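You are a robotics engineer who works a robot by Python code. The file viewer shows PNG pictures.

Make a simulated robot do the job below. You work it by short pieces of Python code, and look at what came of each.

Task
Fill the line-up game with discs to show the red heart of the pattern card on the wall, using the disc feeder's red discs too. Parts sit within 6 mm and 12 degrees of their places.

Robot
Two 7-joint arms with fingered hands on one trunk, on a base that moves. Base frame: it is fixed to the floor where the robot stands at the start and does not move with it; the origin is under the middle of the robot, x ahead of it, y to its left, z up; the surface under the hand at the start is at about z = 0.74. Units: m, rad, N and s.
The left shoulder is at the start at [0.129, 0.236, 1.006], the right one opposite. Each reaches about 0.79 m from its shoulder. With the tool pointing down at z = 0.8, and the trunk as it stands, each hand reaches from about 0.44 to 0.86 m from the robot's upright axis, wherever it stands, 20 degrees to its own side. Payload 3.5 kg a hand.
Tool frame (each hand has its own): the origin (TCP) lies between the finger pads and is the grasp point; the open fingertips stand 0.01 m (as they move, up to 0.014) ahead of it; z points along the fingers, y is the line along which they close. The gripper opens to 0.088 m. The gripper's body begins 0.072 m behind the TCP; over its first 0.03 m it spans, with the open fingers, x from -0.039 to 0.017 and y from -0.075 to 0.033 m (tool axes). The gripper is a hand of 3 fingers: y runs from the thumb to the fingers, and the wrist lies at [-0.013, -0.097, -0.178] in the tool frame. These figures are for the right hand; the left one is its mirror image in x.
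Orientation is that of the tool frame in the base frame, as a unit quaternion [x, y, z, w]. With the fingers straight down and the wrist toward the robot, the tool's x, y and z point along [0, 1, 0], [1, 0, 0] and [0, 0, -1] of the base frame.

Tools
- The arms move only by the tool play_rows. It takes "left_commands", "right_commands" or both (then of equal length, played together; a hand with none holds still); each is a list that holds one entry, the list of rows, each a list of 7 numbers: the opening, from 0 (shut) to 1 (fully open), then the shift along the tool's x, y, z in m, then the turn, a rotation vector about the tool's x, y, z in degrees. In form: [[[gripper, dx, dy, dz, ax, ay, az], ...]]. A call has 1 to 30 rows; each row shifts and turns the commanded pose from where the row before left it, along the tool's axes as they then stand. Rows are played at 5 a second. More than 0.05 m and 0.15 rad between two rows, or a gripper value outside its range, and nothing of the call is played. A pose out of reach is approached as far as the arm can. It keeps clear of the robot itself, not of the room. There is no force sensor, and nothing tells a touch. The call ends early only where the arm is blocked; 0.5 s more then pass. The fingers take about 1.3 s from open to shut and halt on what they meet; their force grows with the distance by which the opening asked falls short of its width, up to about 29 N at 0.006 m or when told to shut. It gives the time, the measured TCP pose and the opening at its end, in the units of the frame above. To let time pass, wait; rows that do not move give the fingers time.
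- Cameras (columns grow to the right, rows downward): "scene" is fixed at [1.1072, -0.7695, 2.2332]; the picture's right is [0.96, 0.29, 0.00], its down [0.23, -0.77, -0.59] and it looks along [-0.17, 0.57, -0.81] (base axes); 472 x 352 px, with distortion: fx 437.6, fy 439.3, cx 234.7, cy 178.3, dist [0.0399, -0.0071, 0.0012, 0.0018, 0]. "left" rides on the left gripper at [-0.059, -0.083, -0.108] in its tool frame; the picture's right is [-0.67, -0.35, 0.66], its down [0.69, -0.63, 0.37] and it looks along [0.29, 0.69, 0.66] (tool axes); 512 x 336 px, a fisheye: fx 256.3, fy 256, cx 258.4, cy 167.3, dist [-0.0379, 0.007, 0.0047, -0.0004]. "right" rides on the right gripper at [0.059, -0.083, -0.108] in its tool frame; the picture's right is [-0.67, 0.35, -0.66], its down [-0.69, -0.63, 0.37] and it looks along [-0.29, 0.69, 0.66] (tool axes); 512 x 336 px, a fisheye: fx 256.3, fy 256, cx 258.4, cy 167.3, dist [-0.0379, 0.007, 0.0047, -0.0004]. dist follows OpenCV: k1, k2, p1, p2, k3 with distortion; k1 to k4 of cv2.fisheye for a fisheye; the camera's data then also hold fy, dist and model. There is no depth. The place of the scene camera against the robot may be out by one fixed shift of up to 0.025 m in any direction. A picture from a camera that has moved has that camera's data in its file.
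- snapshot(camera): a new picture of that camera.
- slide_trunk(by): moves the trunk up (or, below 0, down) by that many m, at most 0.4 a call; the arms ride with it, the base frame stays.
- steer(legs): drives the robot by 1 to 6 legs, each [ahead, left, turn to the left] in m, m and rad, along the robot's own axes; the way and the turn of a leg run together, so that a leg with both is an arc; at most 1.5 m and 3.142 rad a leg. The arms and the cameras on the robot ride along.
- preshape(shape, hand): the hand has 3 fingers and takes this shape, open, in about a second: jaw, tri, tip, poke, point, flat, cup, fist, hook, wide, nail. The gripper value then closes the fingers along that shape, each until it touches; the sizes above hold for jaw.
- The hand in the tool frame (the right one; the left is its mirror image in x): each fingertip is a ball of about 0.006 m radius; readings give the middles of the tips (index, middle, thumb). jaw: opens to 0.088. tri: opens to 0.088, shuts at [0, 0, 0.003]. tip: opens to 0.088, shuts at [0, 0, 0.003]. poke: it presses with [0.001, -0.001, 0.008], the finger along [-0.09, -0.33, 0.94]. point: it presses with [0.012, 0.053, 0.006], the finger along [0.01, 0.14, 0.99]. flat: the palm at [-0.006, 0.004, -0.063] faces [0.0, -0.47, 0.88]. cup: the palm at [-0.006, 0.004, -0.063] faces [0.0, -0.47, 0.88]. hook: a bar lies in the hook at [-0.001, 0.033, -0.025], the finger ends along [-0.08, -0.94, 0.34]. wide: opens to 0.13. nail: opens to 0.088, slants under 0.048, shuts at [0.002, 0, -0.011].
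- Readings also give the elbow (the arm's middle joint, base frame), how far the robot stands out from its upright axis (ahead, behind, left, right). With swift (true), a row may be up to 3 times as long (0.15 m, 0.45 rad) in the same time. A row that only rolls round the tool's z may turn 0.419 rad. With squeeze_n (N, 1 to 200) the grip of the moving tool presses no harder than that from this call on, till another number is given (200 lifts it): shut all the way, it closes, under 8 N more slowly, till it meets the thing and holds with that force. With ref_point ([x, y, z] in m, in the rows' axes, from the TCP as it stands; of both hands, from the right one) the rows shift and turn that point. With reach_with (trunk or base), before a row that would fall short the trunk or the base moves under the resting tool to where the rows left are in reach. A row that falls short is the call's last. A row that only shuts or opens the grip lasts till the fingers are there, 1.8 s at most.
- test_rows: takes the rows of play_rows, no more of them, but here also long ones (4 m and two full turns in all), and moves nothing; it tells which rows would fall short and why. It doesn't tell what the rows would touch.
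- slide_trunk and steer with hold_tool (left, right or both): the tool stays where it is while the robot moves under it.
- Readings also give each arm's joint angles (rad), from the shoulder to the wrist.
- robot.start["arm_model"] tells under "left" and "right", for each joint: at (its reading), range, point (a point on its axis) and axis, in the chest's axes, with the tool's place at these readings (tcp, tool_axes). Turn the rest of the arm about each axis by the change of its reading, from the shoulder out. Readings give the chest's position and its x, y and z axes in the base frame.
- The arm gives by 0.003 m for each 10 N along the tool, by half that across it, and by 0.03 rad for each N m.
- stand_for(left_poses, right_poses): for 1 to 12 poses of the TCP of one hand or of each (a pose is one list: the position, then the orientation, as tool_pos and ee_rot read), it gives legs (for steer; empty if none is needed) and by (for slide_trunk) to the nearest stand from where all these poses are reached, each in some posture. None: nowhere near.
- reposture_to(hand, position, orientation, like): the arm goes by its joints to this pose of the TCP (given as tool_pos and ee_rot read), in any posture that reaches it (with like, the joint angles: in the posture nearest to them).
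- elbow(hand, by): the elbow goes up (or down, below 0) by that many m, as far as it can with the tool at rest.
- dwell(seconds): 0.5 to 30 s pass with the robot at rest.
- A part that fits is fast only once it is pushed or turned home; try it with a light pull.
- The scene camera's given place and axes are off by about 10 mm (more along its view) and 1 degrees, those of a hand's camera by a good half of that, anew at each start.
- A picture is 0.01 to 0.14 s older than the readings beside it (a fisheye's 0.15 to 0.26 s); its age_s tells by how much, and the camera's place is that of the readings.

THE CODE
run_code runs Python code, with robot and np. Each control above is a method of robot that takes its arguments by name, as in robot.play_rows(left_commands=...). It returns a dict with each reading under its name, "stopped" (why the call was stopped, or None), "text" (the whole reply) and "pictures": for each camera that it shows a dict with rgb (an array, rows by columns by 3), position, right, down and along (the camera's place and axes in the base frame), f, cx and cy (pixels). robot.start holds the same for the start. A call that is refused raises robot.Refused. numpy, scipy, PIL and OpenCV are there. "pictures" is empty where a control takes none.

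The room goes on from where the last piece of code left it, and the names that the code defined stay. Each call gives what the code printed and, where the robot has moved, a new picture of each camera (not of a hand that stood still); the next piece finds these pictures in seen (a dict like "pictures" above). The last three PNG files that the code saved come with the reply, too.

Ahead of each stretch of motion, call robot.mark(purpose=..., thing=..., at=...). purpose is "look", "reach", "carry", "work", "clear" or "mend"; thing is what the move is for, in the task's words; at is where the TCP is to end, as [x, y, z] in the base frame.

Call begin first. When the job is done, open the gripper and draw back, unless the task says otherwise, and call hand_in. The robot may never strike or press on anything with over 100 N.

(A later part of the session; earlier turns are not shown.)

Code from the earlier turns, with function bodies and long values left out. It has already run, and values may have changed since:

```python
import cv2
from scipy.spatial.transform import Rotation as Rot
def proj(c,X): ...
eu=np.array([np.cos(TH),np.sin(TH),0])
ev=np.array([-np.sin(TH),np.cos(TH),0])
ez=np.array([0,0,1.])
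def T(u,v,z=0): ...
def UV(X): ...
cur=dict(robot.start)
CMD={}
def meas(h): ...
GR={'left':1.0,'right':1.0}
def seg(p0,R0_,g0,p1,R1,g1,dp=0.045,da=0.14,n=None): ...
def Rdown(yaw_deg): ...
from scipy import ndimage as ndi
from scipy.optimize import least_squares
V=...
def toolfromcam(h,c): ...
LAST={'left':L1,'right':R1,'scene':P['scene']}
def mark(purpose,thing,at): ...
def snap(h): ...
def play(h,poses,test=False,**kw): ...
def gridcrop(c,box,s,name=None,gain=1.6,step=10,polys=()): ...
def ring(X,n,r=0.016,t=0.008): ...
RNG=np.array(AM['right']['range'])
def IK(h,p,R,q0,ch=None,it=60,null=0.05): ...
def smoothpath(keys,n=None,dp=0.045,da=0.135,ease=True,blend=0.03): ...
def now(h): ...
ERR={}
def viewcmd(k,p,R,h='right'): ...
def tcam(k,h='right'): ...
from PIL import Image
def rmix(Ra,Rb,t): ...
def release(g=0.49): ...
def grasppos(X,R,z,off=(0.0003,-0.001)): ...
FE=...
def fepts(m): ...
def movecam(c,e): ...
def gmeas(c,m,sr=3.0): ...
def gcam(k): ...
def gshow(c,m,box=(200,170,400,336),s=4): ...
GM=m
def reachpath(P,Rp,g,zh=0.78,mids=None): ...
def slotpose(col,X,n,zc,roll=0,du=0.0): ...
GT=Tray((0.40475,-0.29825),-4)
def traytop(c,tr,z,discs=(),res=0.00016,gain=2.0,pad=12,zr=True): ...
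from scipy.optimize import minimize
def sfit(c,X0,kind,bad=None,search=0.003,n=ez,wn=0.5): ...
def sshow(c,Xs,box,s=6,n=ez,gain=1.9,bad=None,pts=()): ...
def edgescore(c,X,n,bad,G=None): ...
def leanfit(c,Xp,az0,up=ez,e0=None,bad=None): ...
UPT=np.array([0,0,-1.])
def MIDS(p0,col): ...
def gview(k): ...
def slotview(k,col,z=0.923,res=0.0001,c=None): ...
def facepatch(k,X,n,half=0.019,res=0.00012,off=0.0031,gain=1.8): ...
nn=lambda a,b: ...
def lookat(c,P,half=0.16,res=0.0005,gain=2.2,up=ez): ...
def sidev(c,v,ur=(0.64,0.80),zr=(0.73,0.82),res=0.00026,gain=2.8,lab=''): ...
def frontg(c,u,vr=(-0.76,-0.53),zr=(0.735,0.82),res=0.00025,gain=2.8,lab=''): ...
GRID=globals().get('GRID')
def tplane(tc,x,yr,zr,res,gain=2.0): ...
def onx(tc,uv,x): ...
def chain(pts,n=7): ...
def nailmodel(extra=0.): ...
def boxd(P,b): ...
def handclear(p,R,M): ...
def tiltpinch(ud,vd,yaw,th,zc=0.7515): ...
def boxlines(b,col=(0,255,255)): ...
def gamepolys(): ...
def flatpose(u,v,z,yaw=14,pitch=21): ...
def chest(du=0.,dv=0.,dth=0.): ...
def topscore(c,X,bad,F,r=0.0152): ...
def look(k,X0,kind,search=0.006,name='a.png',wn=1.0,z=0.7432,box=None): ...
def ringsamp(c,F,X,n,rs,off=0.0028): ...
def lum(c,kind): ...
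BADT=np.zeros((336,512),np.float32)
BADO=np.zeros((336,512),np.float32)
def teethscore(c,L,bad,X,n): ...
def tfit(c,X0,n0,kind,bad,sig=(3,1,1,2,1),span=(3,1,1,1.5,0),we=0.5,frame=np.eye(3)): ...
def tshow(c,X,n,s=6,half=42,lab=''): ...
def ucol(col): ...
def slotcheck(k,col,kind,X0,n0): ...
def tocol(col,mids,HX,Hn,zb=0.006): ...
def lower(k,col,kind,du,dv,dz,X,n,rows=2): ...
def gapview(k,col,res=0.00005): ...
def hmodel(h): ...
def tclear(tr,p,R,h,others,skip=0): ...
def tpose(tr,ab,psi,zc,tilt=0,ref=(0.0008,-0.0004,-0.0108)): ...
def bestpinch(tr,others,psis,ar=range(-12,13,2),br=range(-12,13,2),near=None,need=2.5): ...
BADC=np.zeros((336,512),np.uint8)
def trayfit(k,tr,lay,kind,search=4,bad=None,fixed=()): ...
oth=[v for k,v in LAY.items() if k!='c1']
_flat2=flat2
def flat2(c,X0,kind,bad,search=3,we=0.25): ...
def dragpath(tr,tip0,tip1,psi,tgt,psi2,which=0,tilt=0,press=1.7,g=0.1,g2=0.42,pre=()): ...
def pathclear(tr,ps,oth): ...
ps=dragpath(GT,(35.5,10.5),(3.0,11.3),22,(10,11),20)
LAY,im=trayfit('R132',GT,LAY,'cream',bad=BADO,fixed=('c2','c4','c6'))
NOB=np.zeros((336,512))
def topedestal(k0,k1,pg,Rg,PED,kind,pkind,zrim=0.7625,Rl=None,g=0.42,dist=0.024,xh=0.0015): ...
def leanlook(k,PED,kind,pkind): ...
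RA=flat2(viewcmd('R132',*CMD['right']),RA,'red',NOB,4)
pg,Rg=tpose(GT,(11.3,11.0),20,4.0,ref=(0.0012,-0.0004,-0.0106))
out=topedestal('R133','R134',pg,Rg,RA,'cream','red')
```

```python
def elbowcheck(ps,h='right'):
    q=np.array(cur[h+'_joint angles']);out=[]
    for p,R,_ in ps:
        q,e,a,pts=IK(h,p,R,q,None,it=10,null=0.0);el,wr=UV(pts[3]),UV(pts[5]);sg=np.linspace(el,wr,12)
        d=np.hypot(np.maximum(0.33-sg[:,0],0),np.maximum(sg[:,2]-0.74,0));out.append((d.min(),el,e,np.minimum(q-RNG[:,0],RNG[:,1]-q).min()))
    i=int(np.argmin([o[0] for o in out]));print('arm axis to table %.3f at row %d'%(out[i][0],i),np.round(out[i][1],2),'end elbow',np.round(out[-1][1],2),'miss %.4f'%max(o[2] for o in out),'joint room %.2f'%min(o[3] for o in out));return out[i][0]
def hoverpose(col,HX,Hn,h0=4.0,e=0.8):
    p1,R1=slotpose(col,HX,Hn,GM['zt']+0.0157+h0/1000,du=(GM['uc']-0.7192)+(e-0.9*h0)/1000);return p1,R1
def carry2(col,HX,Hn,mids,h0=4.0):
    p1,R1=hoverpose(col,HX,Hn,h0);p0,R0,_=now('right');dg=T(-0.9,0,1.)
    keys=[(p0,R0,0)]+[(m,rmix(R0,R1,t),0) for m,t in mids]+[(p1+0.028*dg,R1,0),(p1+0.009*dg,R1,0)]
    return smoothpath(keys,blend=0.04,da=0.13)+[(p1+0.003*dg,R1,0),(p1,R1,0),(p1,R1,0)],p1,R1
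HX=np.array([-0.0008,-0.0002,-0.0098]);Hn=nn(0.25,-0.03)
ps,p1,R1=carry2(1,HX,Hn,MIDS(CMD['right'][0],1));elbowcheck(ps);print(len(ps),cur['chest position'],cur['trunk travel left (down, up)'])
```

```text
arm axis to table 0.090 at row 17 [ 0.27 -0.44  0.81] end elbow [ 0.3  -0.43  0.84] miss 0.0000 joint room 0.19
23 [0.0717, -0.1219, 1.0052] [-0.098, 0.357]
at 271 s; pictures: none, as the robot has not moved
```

```python
def gripcarry(k0,k1,col,kind,Xl,nl,mids=None,xt=-0.0007):
    p,R=CMD['right'];d=np.array([Xl[0]-xt,Xl[1]+0.0002,0.]);rows=[]
    if abs(d[0])>0.0009 or abs(d[1])>0.0025:
        p=p+R.apply(d);rows=[(p+0.0004*ez,R,GR['right']),(p,R,GR['right'])]
    mark('reach',kind+' disc, deeper grip',p)
    r=play('right',rows+[(p,R,0)]*2,squeeze_n=6);V[k0]=LAST['right'];tc=tcam(k0)
    X,n,sc=tfit(tc,np.array([-0.0003,-0.0005,-0.0102]),nl,kind,BADT,sig=(5,3,0.7,0.8,0.8),span=(3,1,0,0,0));print('gripped',np.round(X*1000,1),np.round(n,2),cur['right_fingertips'])
    im0=cv2.resize(tshow(tc,X,n,4),(336,336))
    if not(0.0245<cur['right_opening']<0.031 and -0.0028<X[0]<0.0012): print('CHECK GRIP');Image.fromarray(im0).save('a.png');return None
    return carryon(k1,col,kind,X,nl,mids,im0)
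def carryon(k1,col,kind,X,nl,mids=None,im0=None):
    HX=np.array([X[0]-0.0007,-0.0002,-0.0098]);Hn=nn(nl[0]-0.02,nl[1]-0.02)
    ps,p1,R1=carry2(col,HX,Hn,mids or MIDS(CMD['right'][0],col))
    if elbowcheck(ps)<0.072: print('ELBOW');return None
    mark('carry',kind+' disc to column %d'%col,p1)
    r=play('right',ps);V[k1]=LAST['right'];X,n,bot,tip,im=slotcheck(k1,col,kind,HX,Hn);print('lands at %.1f'%(bot[0]+0.9*bot[2]))
    Image.fromarray(np.hstack(([im0] if im0 is not None else [])+[im[:,:336],gapview(k1,col)[:336]])).save('a.png');return X,n,bot,tip
RA=out[2];out2=gripcarry('R135','R136',1,'cream',out[0],out[1])
```

```text
right cmd [ 0.4324 -0.2179  0.7366] cam [-0.6 -1.2  0.4] rd [ 0.9 -0.3  1.7] deg [-0.23  0.12  0.23] open 0.0263 q [ 0.86  0.48 -0.52  2.14  1.08 -2.12  1.4 ] elb [ 0.22 -0.47  0.77] t 272.9
gripped [ -0.3   0.3 -10. ] [ 0.26 -0.02  0.96] [[0.0022, 0.0189, -0.0106], [-0.0065, -0.003, -0.0453], [0.0014, -0.0206, -0.0119]]
arm axis to table 0.089 at row 17 [ 0.27 -0.44  0.81] end elbow [ 0.3  -0.43  0.84] miss 0.0000 joint room 0.19
right cmd [ 0.7255 -0.5718  0.9412] cam [ 0.5  0.7 -1.5] rd [ 1.   2.1 -0.5] deg [-0.17  0.1   0.47] open 0.026 q [ 1.21  0.36  0.37  1.23 -0.35 -1.06  2.27] elb [ 0.3  -0.43  0.84] t 277.8
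R136 disc [-3.3  0.3 -9.9] [0.24 0.   0.97] tips [[2.0, 18.2, -11.4], [1.6, -21.4, -10.5]] | vs slot: bottom [-2.2 -5.  -2.3] tips [-2.2 -3.  18.5] n [ 1.   -0.02  0.01] tcp-cmd [ 1.9 -5.2 -3.9] 22
lands at -4.3
at 278 s; pictures: scene, right, a.png
```

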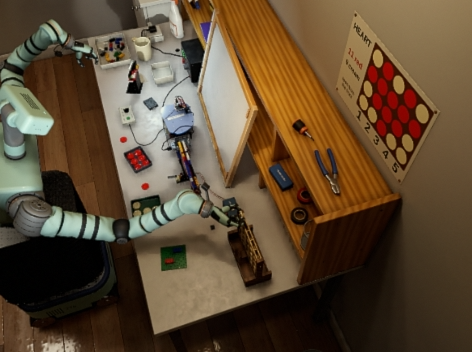

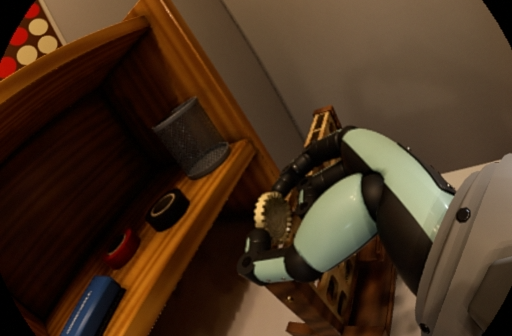

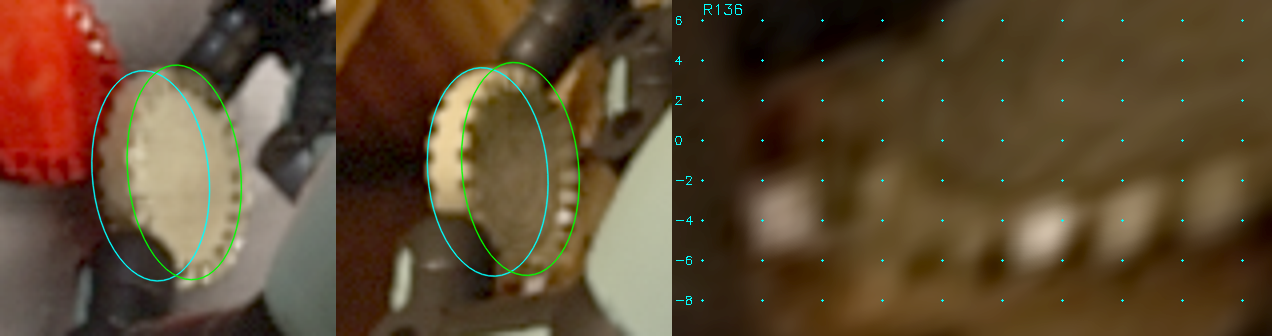

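```python
print(FE[:6],len(FE))
c0=gcam('R136');c1=gview('R136')
Image.fromarray(np.hstack([gshow(c0,GM,(230,90,400,336),4),gshow(c1,GM,(230,90,400,336),4)])).save('a.png')
```

```text
[('strip', -1, 1, -0.011), ('strip', -1, 1, -0.004), ('strip', -1, 1, 0.004), ('strip', -1, 1, 0.011), ('strip', -1, 2, -0.011), ('strip', -1, 2, -0.004)] 128
at 278 s; pictures: a.png
```

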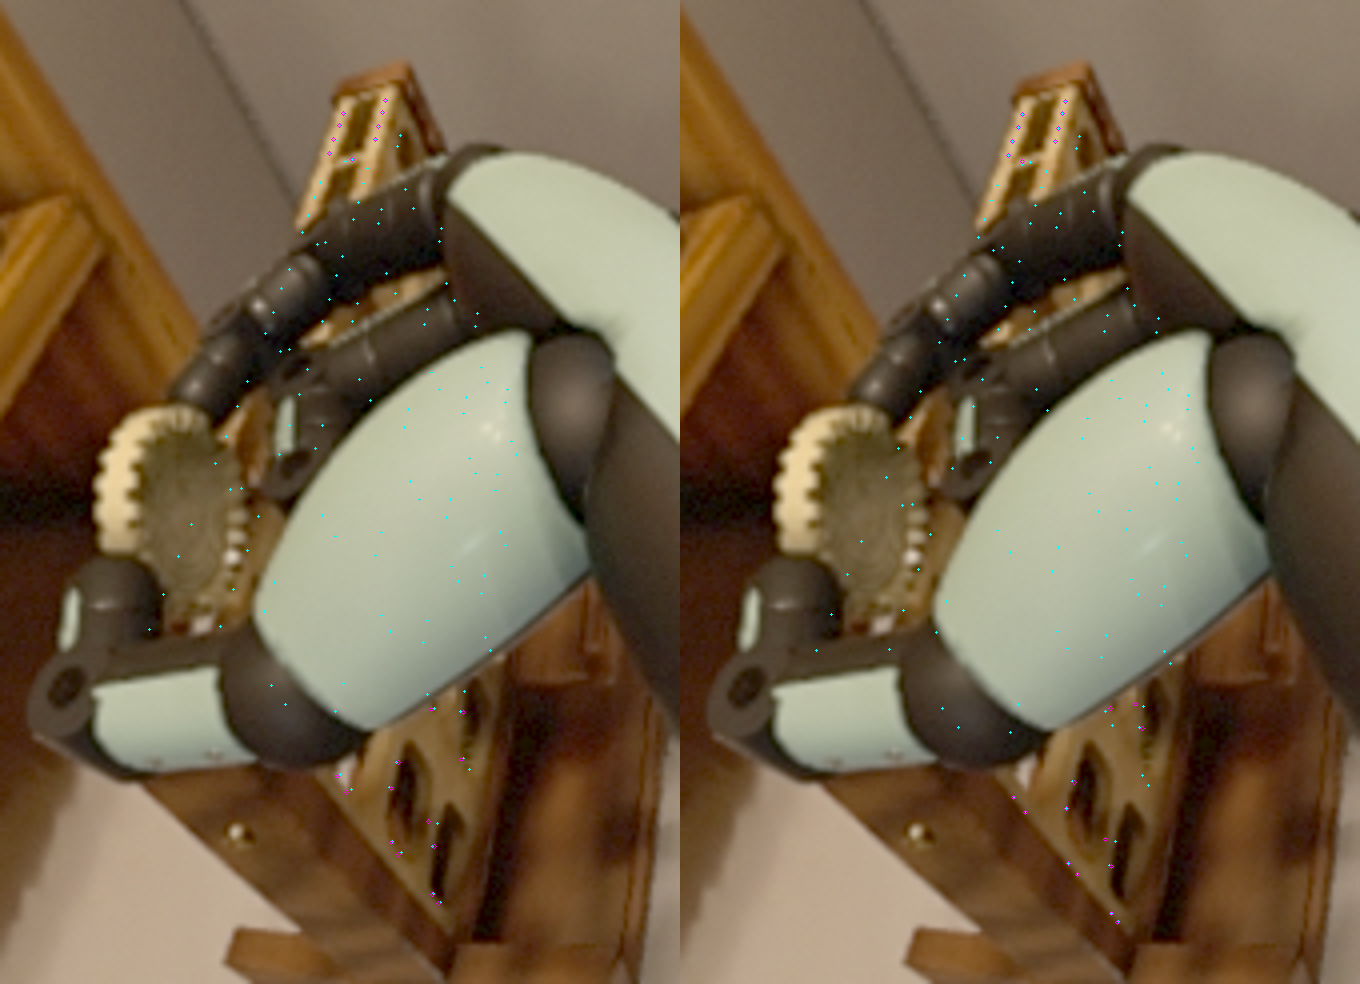

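```python
GV={}
def greg(k):
    """camera and tool in the game frame: readings as the prior, refined on strips and holes"""
    if k in GV: return GV[k]
    c=gcam(k);p,R=toolfromcam('right',V[k]);p2,R2=meas('right')
    pp=0.5*(p+T(0.0001,-0.0009,0.0004)+p2+T(-0.0003,-0.0014,-0.0008));e0=np.r_[pp-p,0.5*(R2*R.inv()).as_rotvec()];sg=np.r_[[0.0007]*3,[0.002]*3];x=np.zeros(6);P,_=fepts(GM)
    for it in range(3):
        Mm=gmeas(movecam(c,e0+x*sg),GM,2.2);I=np.array([o[0] for o in Mm]);Q=np.array([o[1] for o in Mm]);N_=np.array([o[2] for o in Mm])
        w=np.array([1/0.35 if FE[i][0] in('strip','div') else 1/0.7 for i in I])
        x=least_squares(lambda x:np.r_[((proj(movecam(c,e0+x*sg),P[I])-Q)*N_).sum(1)*w,x*1.0],x,loss='soft_l1',f_scale=1.5).x
    e=e0+x*sg;GV[k]=(movecam(c,e),p+e[:3],Rot.from_rotvec(e[3:])*R,len(I),np.round(UV(x[:3]*0.7),1));return GV[k]
_gview=gview
def gview(k): return GV[k][0] if k in GV else _gview(k)
def slotcheck(k,col,kind,X0,n0):
    tc=tcam(k);f=np.array(cur['right_fingertips']);tm=(f[0]+f[2])/2
    X,n,sc=tfit(tc,np.array([X0[0],-0.0002,tm[2]+0.0004-(X0[0]-tm[0])*n0[0]]),n0,kind,BADT,sig=(6,1.5,0.4,1.2,0.8),span=(4,1,0,1,0))
    c,p,R,N,dx=greg(k)
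    dn=np.cross(n,[0,1,0]);dn/=np.linalg.norm(dn);uc,vc=ucol(col);o=np.array([uc,vc,GM['zt']])
    bot=(UV(p+R.apply(X+0.0157*dn))-o)*1000;tip=(UV(p+R.apply(tm))-o)*1000
    print(k,'disc',np.round(X*1000,1),np.round(n,2),'tips',np.round(f[[0,2]]*1000,1).tolist(),'| vs slot: bottom',np.round(bot,1),'tips',np.round(tip,1),'n',np.round(UV(R.apply(n)),2),'tcp-cmd',np.round(UV(p-CMD['right'][0])*1000,1),N,dx)
    return X,n,bot,tip,np.hstack([cv2.resize(tshow(tc,X,n,4),(336,336)),gapview(k,col)[:336]])
X,n_,bot,tip,im=slotcheck('R136',1,'cream',out2[0],out2[1]);Image.fromarray(im).save('a.png')
```

```text
R136 disc [-3.7  0.4 -9.3] [0.24 0.02 0.97] tips [[2.0, 18.2, -11.4], [1.6, -21.4, -10.5]] | vs slot: bottom [-3.1 -0.7 -0.9] tips [-3.5  1.5 20.5] n [ 1.   -0.03  0.01] tcp-cmd [ 0.5 -0.6 -1.9] 23 [-0.1 -0.9 -0.7]
at 278 s; pictures: a.png
```

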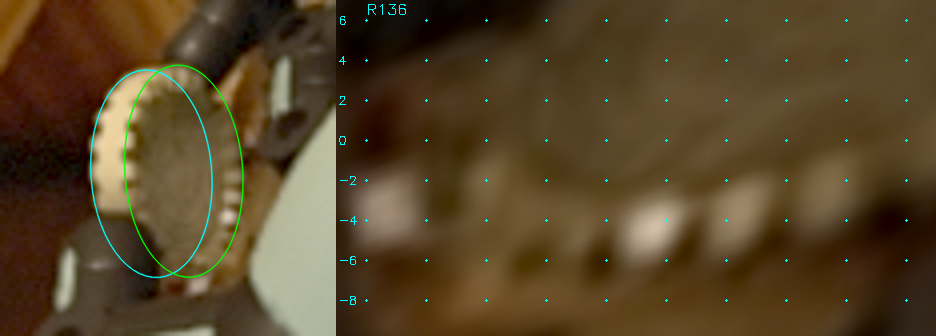

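```python
p,R=CMD['right'];f0=np.array(cur['right_fingertips']);pb=p+T(0.0045,0.0003,-0.0025);mark('carry','cream disc into column 1',pb)
r=play('right',[(p+T(0.0005,0,0.0035),R,0),(p+T(0.0038,0.0003,0.0035),R,0),(p+T(0.0043,0.0003,0.0008),R,0),(pb,R,0),(pb,R,0)],squeeze_n=4);V['R137']=LAST['right']
X,n_,bot,tip,im=slotcheck('R137',1,'cream',X,n_);Image.fromarray(im).save('a.png')
```

```text
right cmd [ 0.73   -0.5715  0.9387] cam [ 1.9  0.1 -0.4] rd [1.1 1.3 0.6] deg [-0.22  0.17  0.41] open 0.026 q [ 1.22  0.37  0.37  1.2  -0.36 -1.04  2.28] elb [ 0.3  -0.43  0.84] t 279.1
R137 disc [-3.8  1.  -9.3] [0.24 0.02 0.97] tips [[2.0, 18.2, -11.4], [1.6, -21.4, -10.5]] | vs slot: bottom [ 1.2 -3.5 -3.7] tips [ 0.7 -0.7 17.8] n [ 1.   -0.03  0.01] tcp-cmd [ 0.3 -3.1 -2.2] 26 [-1.1 -2.7 -2.1]
at 279 s; pictures: scene, right, a.png
```

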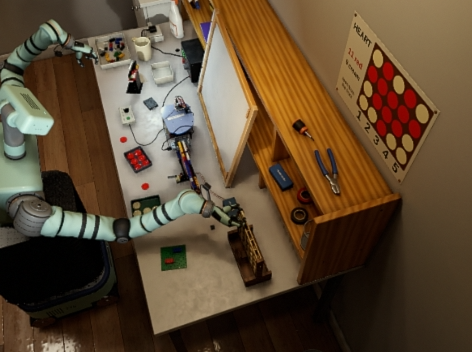

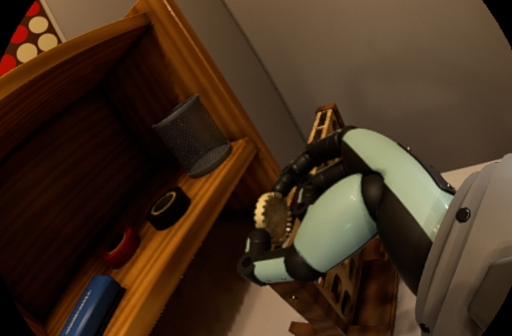

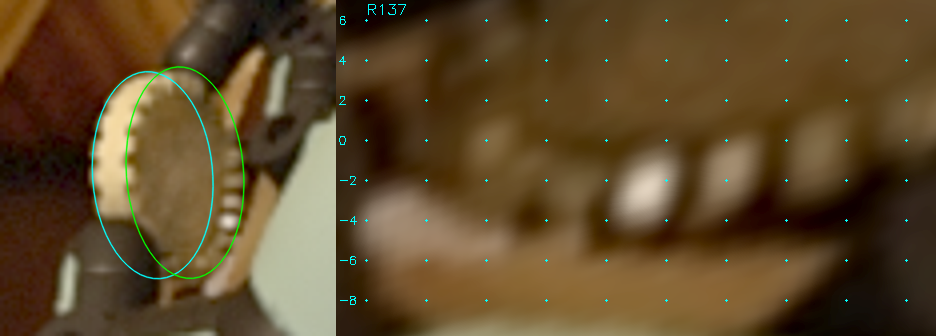

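```python
def finish(k,col,kind,X,n,du=0,dv=0,dz=-4.0,auto=True):
    f0=np.array(cur['right_fingertips']);z0=ERR['right'][-1]
    X1,n1,bot,tip,im=lower(k,col,kind,du,dv,dz,X,n);f1=np.array(cur['right_fingertips']);z1=ERR['right'][-1]
    d=((f1-f0)[[0,2],0].mean()*1000,(X1[0]-X[0])*1000,500*(z1[2]+z1[5]-z0[2]-z0[5]));ok=d[0]<0.45 and d[1]<1.0 and d[2]<1.9 and sum(d)<0.5*abs(dz)
    print('tips, disc, arm gave',np.round(d,1),'free',ok);Image.fromarray(im).save('a.png')
    if ok and auto: release(0.46);GRID[col].append(kind[0]);V[k+'r']=snap('right');print(GRID)
    return X1,n1,ok
X,n_,ok=finish('R138',1,'cream',X,n_,0.3,0,-4.0)
```

```text
right cmd [ 0.7303 -0.5715  0.9347] cam [ 1.8 -0.1 -1.2] rd [0.2 0.7 0.8] deg [-0.16  0.05  0.36] open 0.026 q [ 1.22  0.37  0.37  1.2  -0.37 -1.03  2.29] elb [ 0.3  -0.43  0.84] t 279.8
R138 disc [-3.2  1.3 -9.1] [0.28 0.01 0.96] tips [[2.0, 18.2, -11.4], [1.6, -21.4, -10.5]] | vs slot: bottom [ 2.1 -2.8 -6.1] tips [ 0.8  0.4 14.8] n [ 1.   -0.03  0.05] tcp-cmd [-0.  -2.1 -1.2] 25 [-0.9 -1.2 -0.8]
tips, disc, arm gave [ 0.   0.7 -0.3] free True
{1: ['c'], 2: ['c'], 3: ['r', 'r', 'r'], 4: ['c'], 5: []}
at 281 s; pictures: scene, right, a.png
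```

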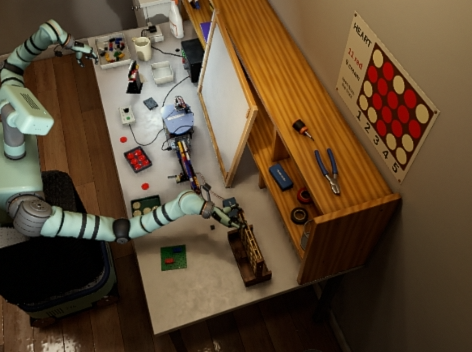

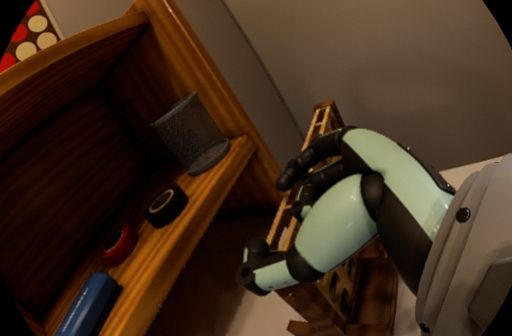

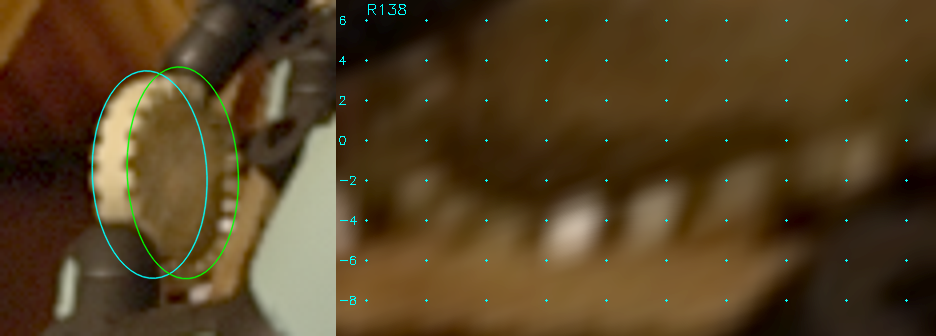

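```python
FT01=np.array([[0.0033,0.011,-0.0113],[0,0,0],[0.0019,-0.0106,-0.0108]])
def plandrag(tr,lay,nm,psis,ar=range(-14,15,2),br=range(-14,15,2)):
    oth=[v for k,v in lay.items() if k!=nm];X0=np.array(lay[nm]);res=[]
    for sc,m,a,b,psi in bestpinch(tr,oth,psis,ar,br,near=X0,need=3.5)[:12]:
        X1=np.array([a,b]);ts=np.linspace(0,1,7)
        if oth and min(np.linalg.norm(X0+(X1-X0)*t-o) for t in ts[1:] for o in oth)<30.5: continue
        for which in(0,2):
            for tilt in((0,-8) if which==2 else (0,8)):
                for off in[(0,0)]+[(6*np.cos(t),6*np.sin(t)) for t in np.arange(0,6.28,0.785)]:
                    cl_=[];touch=False
                    for t in ts[::2]:
                        p,R=tpose(tr,X0+(X1-X0)*t+off,psi,11.5,tilt,FT01[which]);cl_.append(tclear(tr,p,R,10.8,[])[0])
                        o2=tr.ab(p+R.apply(FT01[2-which]));touch|=tilt==0 and any(np.linalg.norm(o2-o)<18.5 for o in oth)
                    if not touch: res.append((sc+min(min(cl_),2.5)-0.05*np.hypot(*off)-0.04*abs(tilt)-0.01*abs(psi-psis[len(psis)//2]),m,min(cl_),(a,b),psi,which,tilt,np.round(off,1)))
    res.sort(key=lambda x:-x[0]);print(nm,res[0][1:]);return res[0][3:]
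LAY.pop('c1',None);LAY.update(c4=(0.3,-19.7),c5=(-37,18),c6=(-38.8,-20.5))
for nm in LAY: plan=plandrag(GT,LAY,nm,(10,15,20,25,30))
```

```text
Traceback (most recent call last):
  File "code245", line 17, in <module>
    for nm in LAY: plan=plandrag(GT,LAY,nm,(10,15,20,25,30))
                        ~~~~~~~~^^^^^^^^^^^^^^^^^^^^^^^^^^^^
  File "code245", line 15, in plandrag
    res.sort(key=lambda x:-x[0]);print(nm,res[0][1:]);return res[0][3:]
                                          ~~~^^^
IndexError: list index out of range
at 281 s; pictures: none, as the robot has not moved
```

```python
plan=plandrag(GT,LAY,'c4',(10,15,20,25,30))
def backpath(ph,Rh,g=0.1,mids=None):
    mids=mids or [(T(0.56,CMD['right'][0]@ev*0.6-0.19,0.905),0.45),(T(0.46,-0.38,0.84),0.85)]
    return reachpath(ph,Rh,g,zh=ph[2],mids=mids)
def dragplan(tr,lay,nm,plan,over=2.5):
    X1,psi,which,tilt,off=plan;X0=np.array(lay[nm]);X1=np.array(X1,float);d=(X1-X0)/np.linalg.norm(X1-X0)
    return X0+off,X1+off+d*over
t0,t1=dragplan(GT,LAY,'c4',plan);ph,Rh=tpose(GT,t0,plan[1],34,plan[3],FT01[plan[2]])
ps=backpath(ph,Rh);print(len(ps));elbowcheck(ps)
```

```text
c4 (2.1, 4.4, (10, 10), 20, 2, 0, array([0, 0]))
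19
arm axis to table 0.095 at row 1 [ 0.28 -0.45  0.82] end elbow [ 0.18 -0.56  0.8 ] miss 0.0000 joint room 0.20
at 281 s; pictures: none, as the robot has not moved
```

```python
def fetch(k0,k1,tr,lay,nm,plan,kind,mids=None,show=()):
    t0,t1=dragplan(tr,lay,nm,plan);X1,psi,which,tilt,off=plan
    ph,Rh=tpose(tr,t0,psi,30,tilt,FT01[which]);ps=backpath(ph,Rh,0.1,mids)[:-1]
    if elbowcheck(ps)<0.072: print('ELBOW');return
    mark('reach',kind+' disc in the tray',ph);play('right',ps,squeeze_n=9);V[k0]=LAST['right']
    ps=dragpath(tr,t0,t1,psi,X1,psi,which,tilt);mark('work','draw a %s disc to the middle of the tray'%kind,ps[-7][0])
    play('right',ps);V[k1]=LAST['right'];print(cur['right_fingertips']);lay[nm]=X1
    out,im=trayfit(k1,tr,lay,kind,search=5,bad=BADO,fixed=[k for k in lay if k!=nm and k not in show]);lay.update(out);Image.fromarray(im).save('a.png')
    print('clear',tclear(tr,*tpose(tr,lay[nm],psi,5.8),25,[v for k,v in lay.items() if k!=nm]))
fetch('R139','R140',GT,LAY,'c4',plan,'cream')
```

```text
arm axis to table 0.095 at row 1 [ 0.28 -0.45  0.82] end elbow [ 0.18 -0.55  0.79] miss 0.0000 joint room 0.20
right cmd [ 0.4144 -0.3168  0.7644] cam [ 0.  -1.7 -1.2] rd [0.5 0.3 0. ] deg [-0.11 -0.1   0.  ] open 0.0093 q [ 0.73  0.81 -0.32  2.31  1.3  -2.    1.32] elb [ 0.18 -0.57  0.81] t 286.0
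right cmd [ 0.416  -0.2896  0.7499] cam [ 0.7 -1.3 -0.8] rd [1.  0.8 0. ] deg [-0.04 -0.15 -0.01] open 0.0374 q [ 0.76  0.73 -0.41  2.28  1.22 -2.02  1.36] elb [ 0.19 -0.54  0.79] t 288.9
[[0.001, 0.0245, -0.0113], [-0.0074, -0.0028, -0.0399], [0.001, -0.0254, -0.0121]]
{'c2': (36.5, -21), 'c4': (7.6, 7.3), 'c5': (-37, 18), 'c6': (-38.8, -20.5)}
clear [5.6, 11.1, 4.1, 0.5]
at 289 s; pictures: scene, right, a.png
```

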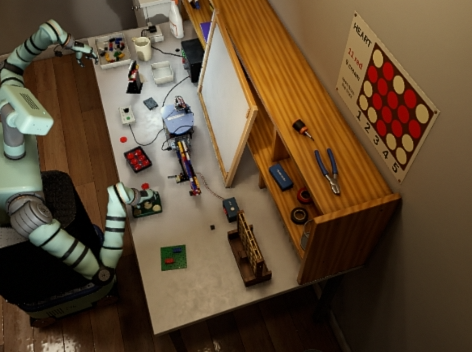

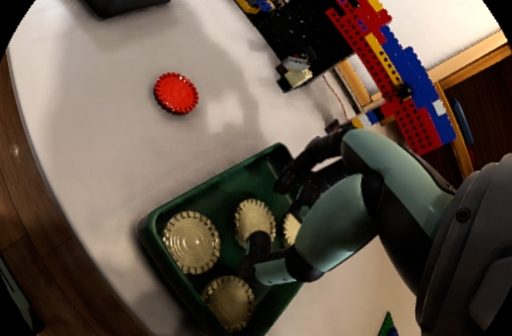

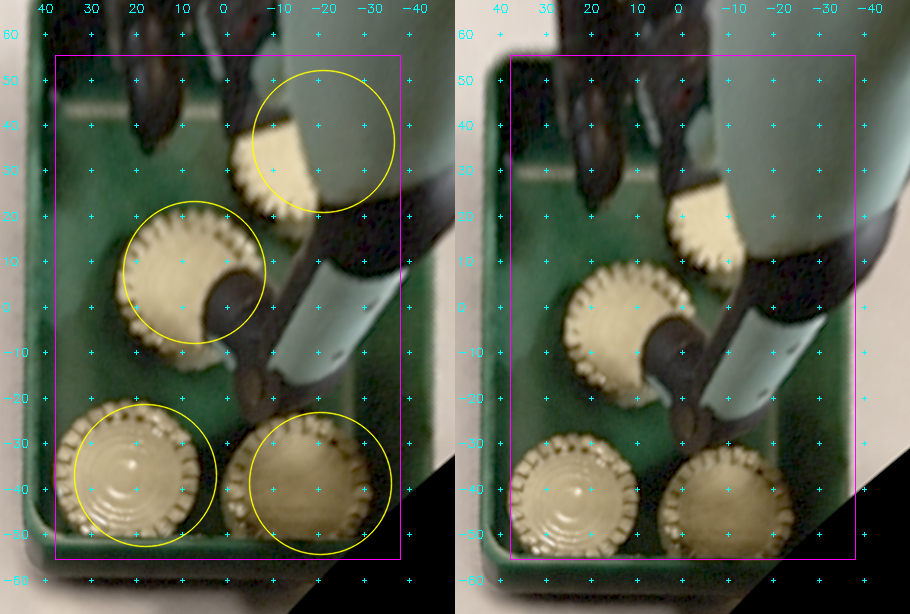

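```python
def shifttray(tr,lay,da,db,carried=True):
    tr.c=UV(tr.P(da,db))[:2]
    if not carried:
        for k in lay: lay[k]=(lay[k][0]-da,lay[k][1]-db)
shifttray(GT,LAY,-0.3,4.0);LAY['c4']=(6.2,5.0)
out,im=trayfit('R140',GT,LAY,'cream',search=3,bad=BADT,fixed=('c2',));LAY.update(out);Image.fromarray(im).save('a.png')
oth=[v for k,v in LAY.items() if k!='c4']
for psi in(0,5,10,15,20): print(psi,tclear(GT,*tpose(GT,LAY['c4'],psi,5.8),24.5,oth),tclear(GT,*tpose(GT,LAY['c4'],psi,5.8),20,oth))
```

```text
{'c2': (36.5, -21), 'c4': (7.9, 3.4), 'c5': (-34.7, 17.7), 'c6': (-37.7, -20.7)}
0 [2.5, 3.3, -2.0, 5.2] [6.1, 4.0, -0.5, 6.4]
5 [2.9, 5.4, -0.6, 2.9] [6.4, 5.9, 0.7, 4.3]
10 [3.5, 6.5, 1.3, 1.1] [7.1, 6.5, 2.3, 2.7]
15 [4.5, 7.4, 3.7, -0.1] [8.0, 7.4, 4.4, 1.7]
20 [5.7, 8.6, 6.4, -0.9] [9.1, 8.6, 6.7, 0.9]
at 289 s; pictures: a.png
```

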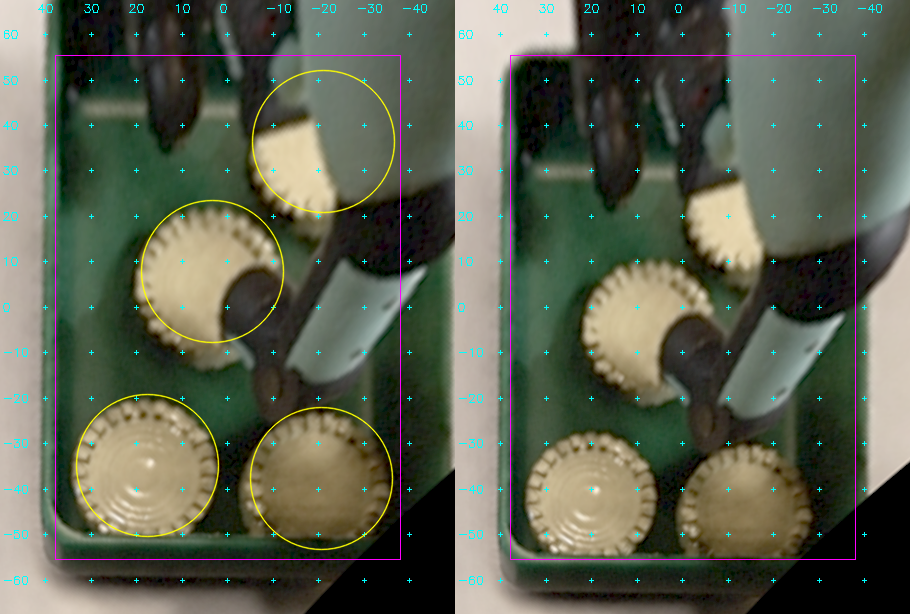

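```python
def rimfit(c,X0,kind,bad,others=(),r0=0.0155,iters=3):
    """X0: middle of a lying disc; edge of its top face on the far side and flanks"""
    im=c['rgb'].astype(float);R_,G_,B_=im[...,0],im[...,1],im[...,2]
    F={'cream':R_,'red':R_-0.7*G_,'redT':(R_-G_)/(R_+G_+30)*200,'creamT':(R_-B_)/(R_+G_+B_+30)*600}[kind];X=np.array(X0,float)+0.003*ez;bad=bad.astype(float)
    for it in range(iters):
        w=X-np.array(c['position']);a0=np.arctan2(w[1],w[0]);an=a0+np.radians(np.arange(-112,113,2.5));rr=np.arange(0.0115,0.0205,0.0001) if it==0 else np.arange(0.013,0.0185,0.0001)
        rad=np.c_[np.cos(an),np.sin(an),0*an];q=proj(c,(X+rr[None,:,None]*rad[:,None]).reshape(-1,3))[:,::-1].T
        S=ndi.map_coordinates(F,q,order=1,mode='nearest').reshape(len(an),-1);Bd=ndi.map_coordinates(bad,q,order=1,mode='nearest').reshape(len(an),-1)
        S=ndi.maximum_filter1d(S,5,axis=0);g=-ndi.gaussian_filter1d(S,3.5,axis=1,order=1);i=g.argmax(1);gm=g.max(1);Pq=X+rr[i][:,None]*rad
        ok=(i>2)&(i<len(rr)-3)&(Bd[:,np.abs(rr-r0)<0.0016].max(1)<0.3)
        for o in others: ok&=np.linalg.norm((X+r0*rad-o)[:,:2],axis=1)>0.0178
        ok&=gm>0.3*np.median(gm[ok]) if ok.any() else ok
        if ok.sum()<12: print('few edge points');break
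        s=least_squares(lambda x:np.r_[(np.linalg.norm(Pq[ok,:2]*1000-x[:2],axis=1)-x[2])/0.35,(x[2]-r0*1000)/0.08],np.r_[X[:2]*1000,r0*1000],loss='soft_l1');X[:2]=s.x[:2]/1000
    return X-0.003*ez
def trayfit(k,tr,lay,kind,search=4,bad=None,fixed=(),c=None):
    c=c or viewcmd(k,*CMD['right']);out={};bad=BADT if bad is None else bad;Pz=lambda ab:tr.P(ab[0],ab[1],tr.zf+0.0031)
    for nm,ab in lay.items():
        if nm in fixed: out[nm]=ab;continue
        X=sfit(c,Pz(ab),kind,bad>0,search=search/1000,wn=0.3) if search else Pz(ab)
        X=rimfit(c,X,kind,bad,[Pz(o) for n2,o in lay.items() if n2!=nm]);out[nm]=tuple(float(round(x,1)) for x in tr.ab(X))
    print(out)
    return out,np.hstack([traytop(c,tr,tr.zf+0.0061,list(out.values()),res=0.00018),traytop(c,tr,tr.zr,res=0.00018)])
out,im=trayfit('R140',GT,LAY,'cream',search=3,fixed=('c2',));LAY.update(out);Image.fromarray(im).save('a.png')
oth=[v for k,v in LAY.items() if k!='c4']
for psi in(5,10,15,20): print(psi,tclear(GT,*tpose(GT,LAY['c4'],psi,5.8),24.5,oth),tclear(GT,*tpose(GT,LAY['c4'],psi,5.8),20,oth))
```

```text
{'c2': (36.5, -21), 'c4': (5.9, 4.2), 'c5': (-36.2, 18.2), 'c6': (-38.9, -19.8)}
5 [4.7, 6.1, -1.0, 2.6] [8.3, 6.1, 0.3, 4.0]
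10 [5.3, 6.9, 1.0, 0.9] [8.9, 6.9, 2.0, 2.4]
15 [6.3, 7.9, 3.3, -0.4] [9.8, 7.9, 4.0, 1.4]
20 [7.5, 9.2, 5.9, -1.1] [10.9, 9.2, 6.3, 0.6]
at 289 s; pictures: a.png
```

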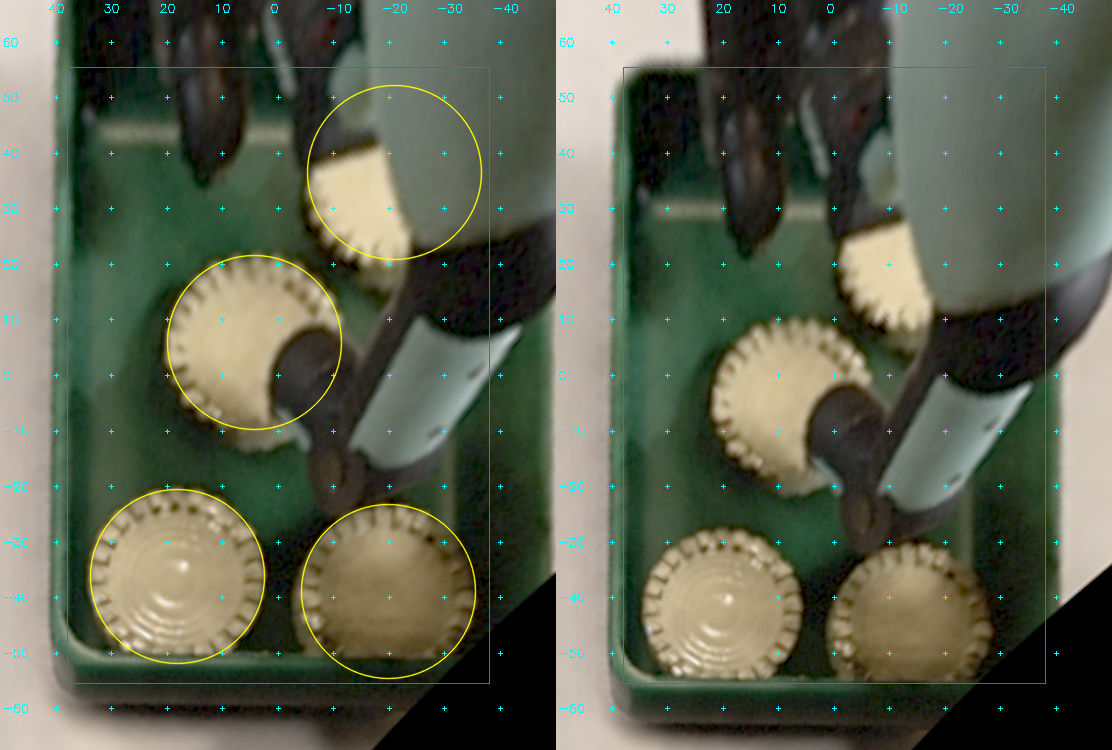

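```python
RA=rimfit(viewcmd('R140',*CMD['right']),sfit(viewcmd('R140',*CMD['right']),RA,'red',None,search=0.005,wn=1),'redT',NOB);print(np.round(UV(RA),4))
pg,Rg=tpose(GT,LAY['c4'],11,4.0,ref=(0.0012,-0.0016,-0.0106))
p,R=CMD['right']
_tp=topedestal
def topedestal(k0,k1,pg,Rg,PED,kind,pkind,zrim=0.7625,Rl=None,g=0.42,dist=0.024,xh=0.0015):
    Rl=Rl or Rg;mark('reach',kind+' disc',pg);p,R=CMD['right']
    pre=seg(p,R,GR['right'],pg+0.0085*ez,Rg,g,dp=0.01,da=0.1) if (R.inv()*Rg).magnitude()>0.02 or np.linalg.norm((p-pg)[:2])>0.002 else []
    r=play('right',[(a,b,g) for a,b,_ in pre]+[(pg+0.005*ez,Rg,g),(pg+0.001*ez,Rg,g),(pg,Rg,g),(pg,Rg,0),(pg,Rg,0)],squeeze_n=9);V[k0]=LAST['right'];print(cur['right_fingertips'])
    if not 0.0245<cur['right_opening']<0.031: print('NOT HELD');return None
    pl=grasppos(PED-Rl.apply([dist,0,0]),Rl,0.7408,(xh,-0.0004));zt=zrim-0.0005
    at=lambda t,z:((pg+(pl-pg)*t)*[1,1,0]+z*ez,rmix(Rg,Rl,t),0)
    L=np.linalg.norm((pl-pg)[:2]);n=max(2,int(np.ceil(L/0.036)),int(np.ceil((Rg.inv()*Rl).magnitude()/0.14)));ts=np.linspace(0.008/L,0.97,n+1)[1:]
    ps=[at(0,pg[2]+0.009),at(0.008/L,zt-0.001)]+[at(t,zt+0.001 if t<0.6 else zt-0.004 if t<0.9 else 0.7475) for t in ts]+[at(1,0.7425),at(1,0.7408)]
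    p2=pl+Rl.apply([0.0017,0,0]);p2[2]=0.7364
    ps+=[(pl,Rl,0.46),(p2+0.001*ez,Rl,0.46),(p2,Rl,0.46),(p2,Rl,0.46)]
    mark('carry',kind+' disc, onto the lying disc for a deeper grip',pl)
    r=play('right',ps,squeeze_n=6);V[k1]=LAST['right'];print(cur['right_fingertips'])
    return leanlook(k1,PED,kind,pkind)
out=topedestal('R141','R142',pg,Rg,RA,'cream','red',Rl=Rdown(14))
```

```text
[ 0.42   -0.1949  0.7432]
right cmd [ 0.4126 -0.2915  0.7386] cam [ 1.5 -0.1  1. ] rd [ 2.8 -0.4  1.9] deg [-0.23  0.15  0.17] open 0.0268 q [ 0.75  0.7  -0.45  2.29  1.16 -2.13  1.56] elb [ 0.19 -0.53  0.79] t 291.5
[[0.0008, 0.0192, -0.0116], [-0.0079, -0.0038, -0.0458], [0.0021, -0.0218, -0.0119]]
right cmd [ 0.4261 -0.2179  0.7364] cam [ 1.  -0.  -1.2] rd [ 0.9 -0.2  0.3] deg [ 0.11  0.17 -0.08] open 0.0405 q [ 0.89  0.55 -0.59  2.16  1.1  -2.12  1.52] elb [ 0.23 -0.48  0.78] t 294.8
[[0.0008, 0.0256, -0.0097], [-0.007, -0.0035, -0.0393], [0.0015, -0.0269, -0.0111]]
az 168.8 L 24.9
stand [25.   4.1 -6.8] lean [ -0.7  -0.9 -10.6] [0.24 0.05 0.97] teeth [  1.1  -4.6 -10.3] [ 0.16 -0.01  0.99] 0.32
at 295 s; pictures: scene, right, a.png
```

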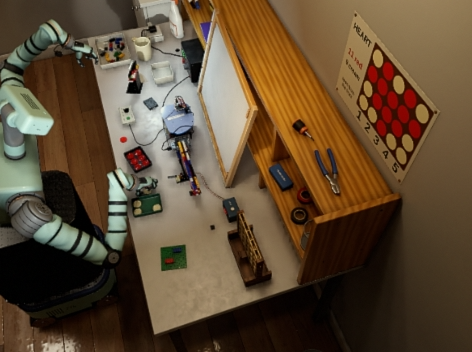

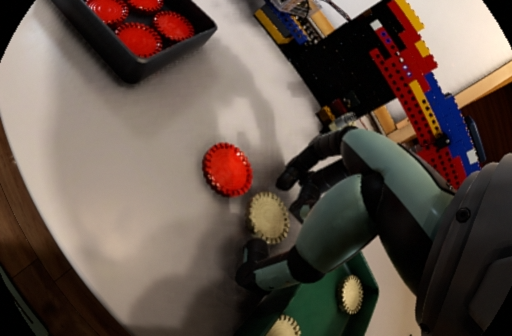

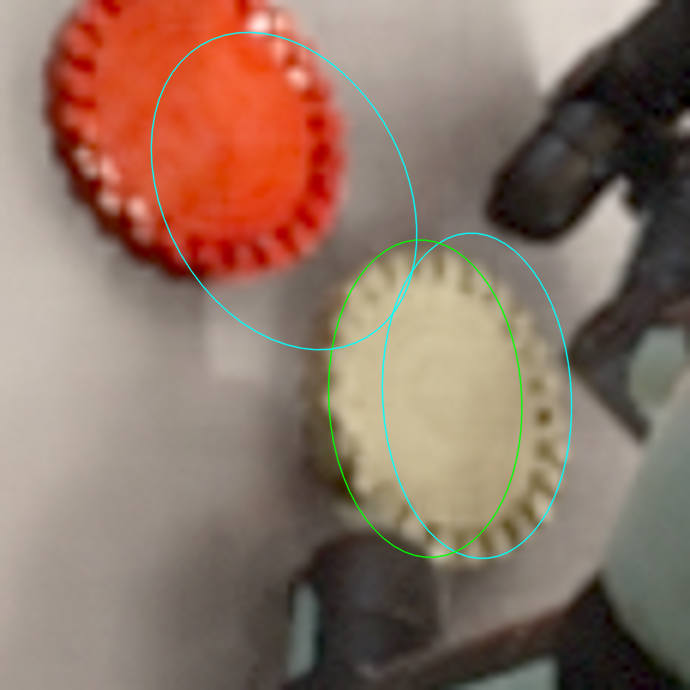

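```python
c=viewcmd('R142',*CMD['right']);p,R=CMD['right']
RA=rimfit(c,sfit(c,(p+R.apply([0.035,0.009,0]))*[1,1,0]+0.7432*ez,'red',None,search=0.008,wn=1),'redT',NOB)
Xd=sfit(c,(p+R.apply([0.002,-0.001,0]))*[1,1,0]+0.7432*ez,'creamT',BADO>0,search=0.004,wn=0.5);Xd2=rimfit(c,Xd,'creamT',BADO);Xd3=flat2(c,Xd,'cream',BADO,2)
print(np.round(UV(RA),4),[np.round(R.inv().apply(x-p)*1000,1) for x in(RA,Xd,Xd2,Xd3)])
Image.fromarray(np.hstack([sshow(c,[RA,Xd2],(195,135,305,255),6),gridcrop(tcam('R141'),(195,135,305,255),6,None,1.9,step=0)])).save('a.png')
```

```text
[ 0.4215 -0.1828  0.7432] [array([35.2,  4. , -6.8]), array([-1.5,  0.2, -6.8]), array([-0.1, -1.2, -6.8]), array([-0.9, -1.2, -6.8])]
at 295 s; pictures: a.png
```

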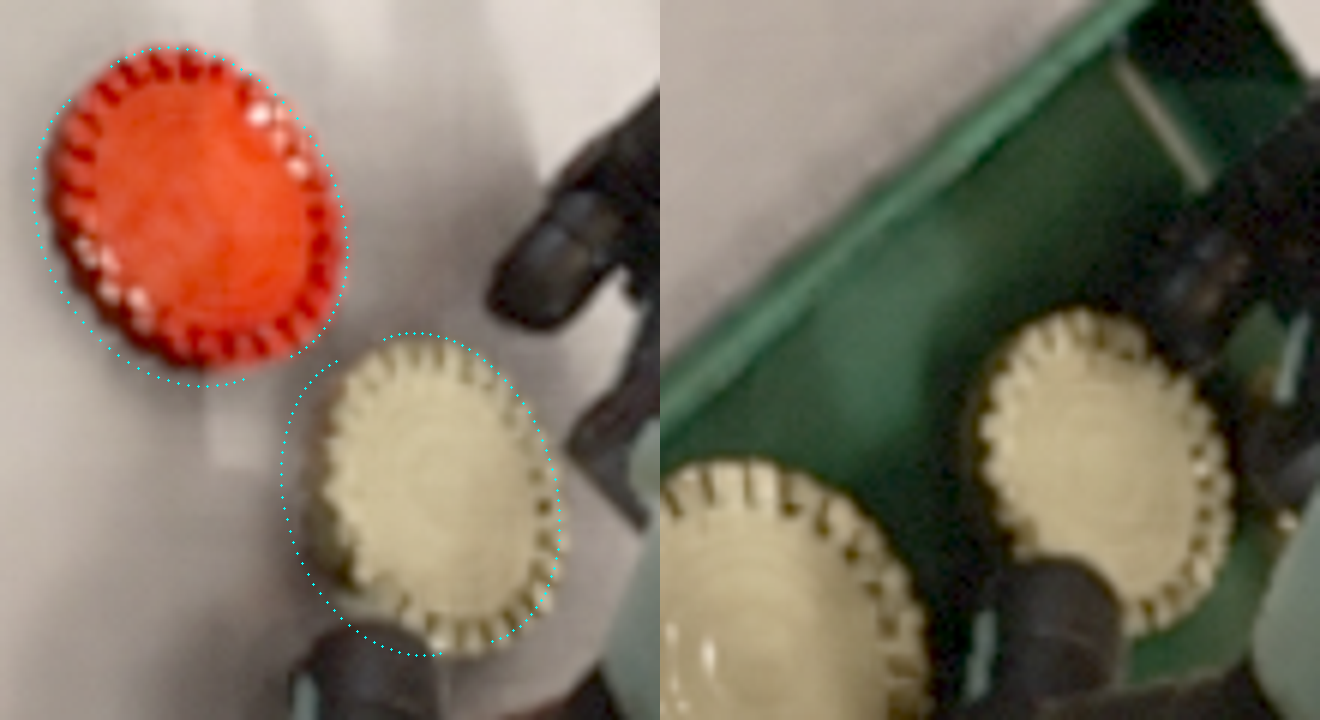

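```python
def topedestal(k0,k1,pg,Rg,PED,kind,pkind,zrim=0.7625,Rl=None,g=0.42,dist=0.0225,xh=0.0015,zs=0.7423,low=False):
    Rl=Rl or Rg;mark('reach',kind+' disc',pg);p,R=CMD['right']
    if p[2]-pg[2]<0.005: pre=[(pg*[1,1,0]+p[2]*ez,Rg,g)]
    else:
        pre=seg(p,R,GR['right'],pg+0.0085*ez,Rg,g,dp=0.01,da=0.1) if (R.inv()*Rg).magnitude()>0.02 or np.linalg.norm((p-pg)[:2])>0.002 else []
        pre=[(a,b,g) for a,b,_ in pre]+[(pg+0.005*ez,Rg,g),(pg+0.001*ez,Rg,g)]
    r=play('right',pre+[(pg,Rg,g),(pg,Rg,0),(pg,Rg,0)],squeeze_n=9);V[k0]=LAST['right'];print(cur['right_fingertips'])
    if not 0.0245<cur['right_opening']<0.031: print('NOT HELD');return None
    pl=grasppos(PED-Rl.apply([dist,0,0]),Rl,zs,(xh,-0.0004));zt=zrim-0.0005
    at=lambda t,z:((pg+(pl-pg)*t)*[1,1,0]+z*ez,rmix(Rg,Rl,t),0)
    L=np.linalg.norm((pl-pg)[:2]);n=max(2,int(np.ceil(L/0.036)),int(np.ceil((Rg.inv()*Rl).magnitude()/0.14)));ts=np.linspace(0.008/L,0.97,n+1)[1:]
    if low and L<0.03: ps=[at(0,0.740),at(0.1,0.7465),at(0.9,0.7465)]
    elif low: ps=[at(0.002/L,0.7378)]+[at(t,0.7385) for t in np.linspace(0,1-0.034/L,n+1)[1:-1]]+[at(1-0.034/L,0.7405),at(1-0.018/L,0.7465),at(1-0.002/L,0.7465)]
    else: ps=[at(0,pg[2]+0.009),at(0.008/L,zt-0.001)]+[at(t,zt+0.001 if t<0.6 else zt-0.004 if t<0.9 else 0.7485) for t in ts]
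    ps+=[at(1,zs+0.001),at(1,zs)]
    p2=pl+Rl.apply([0.0005,0,0]);p2[2]=0.7364
    ps+=[(pl,Rl,0.46),(p2+0.001*ez,Rl,0.46),(p2,Rl,0.46),(p2,Rl,0.46)]
    mark('carry',kind+' disc, onto the lying disc for a deeper grip',pl)
    r=play('right',ps,squeeze_n=6);V[k1]=LAST['right'];print(cur['right_fingertips'])
    return leanlook(k1,PED,kind,pkind)
Rg=CMD['right'][1];pg=grasppos(0.5*(Xd2+Xd3),Rg,0.7340,(0.0012,-0.0004))
out=topedestal('R143','R144',pg,Rg,RA,'cream','red',g=0.46,low=True)
```

```text
right cmd [ 0.4258 -0.2198  0.734 ] cam [-0.1 -1.9 -0.4] rd [ 1.3 -1.   1.5] deg [ 0.11  0.15 -0.13] open 0.029 q [ 0.88  0.55 -0.59  2.16  1.1  -2.1   1.51] elb [ 0.22 -0.48  0.78] t 296.4
[[0.0022, 0.0184, -0.011], [-0.0068, -0.0029, -0.0418], [0.0006, -0.0225, -0.0121]]
right cmd [ 0.4276 -0.2055  0.7364] cam [ 0.  -0.7 -0.3] rd [ 0.1 -0.1  0.7] deg [ 0.11  0.14 -0.06] open 0.0421 q [ 0.92  0.52 -0.61  2.14  1.1  -2.13  1.54] elb [ 0.23 -0.47  0.78] t 299.3
[[-0.0009, 0.0255, -0.0097], [-0.0071, -0.0036, -0.0401], [0.0003, -0.0277, -0.0122]]
az 178.5 L 23.0
stand [23.   1.1 -6.8] lean [ -1.4   0.5 -10.9] [0.26 0.01 0.96] teeth [ -0.5   0.7 -10.8] [0.33 0.01 0.94] 0.43
at 299 s; pictures: scene, right, a.png
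```

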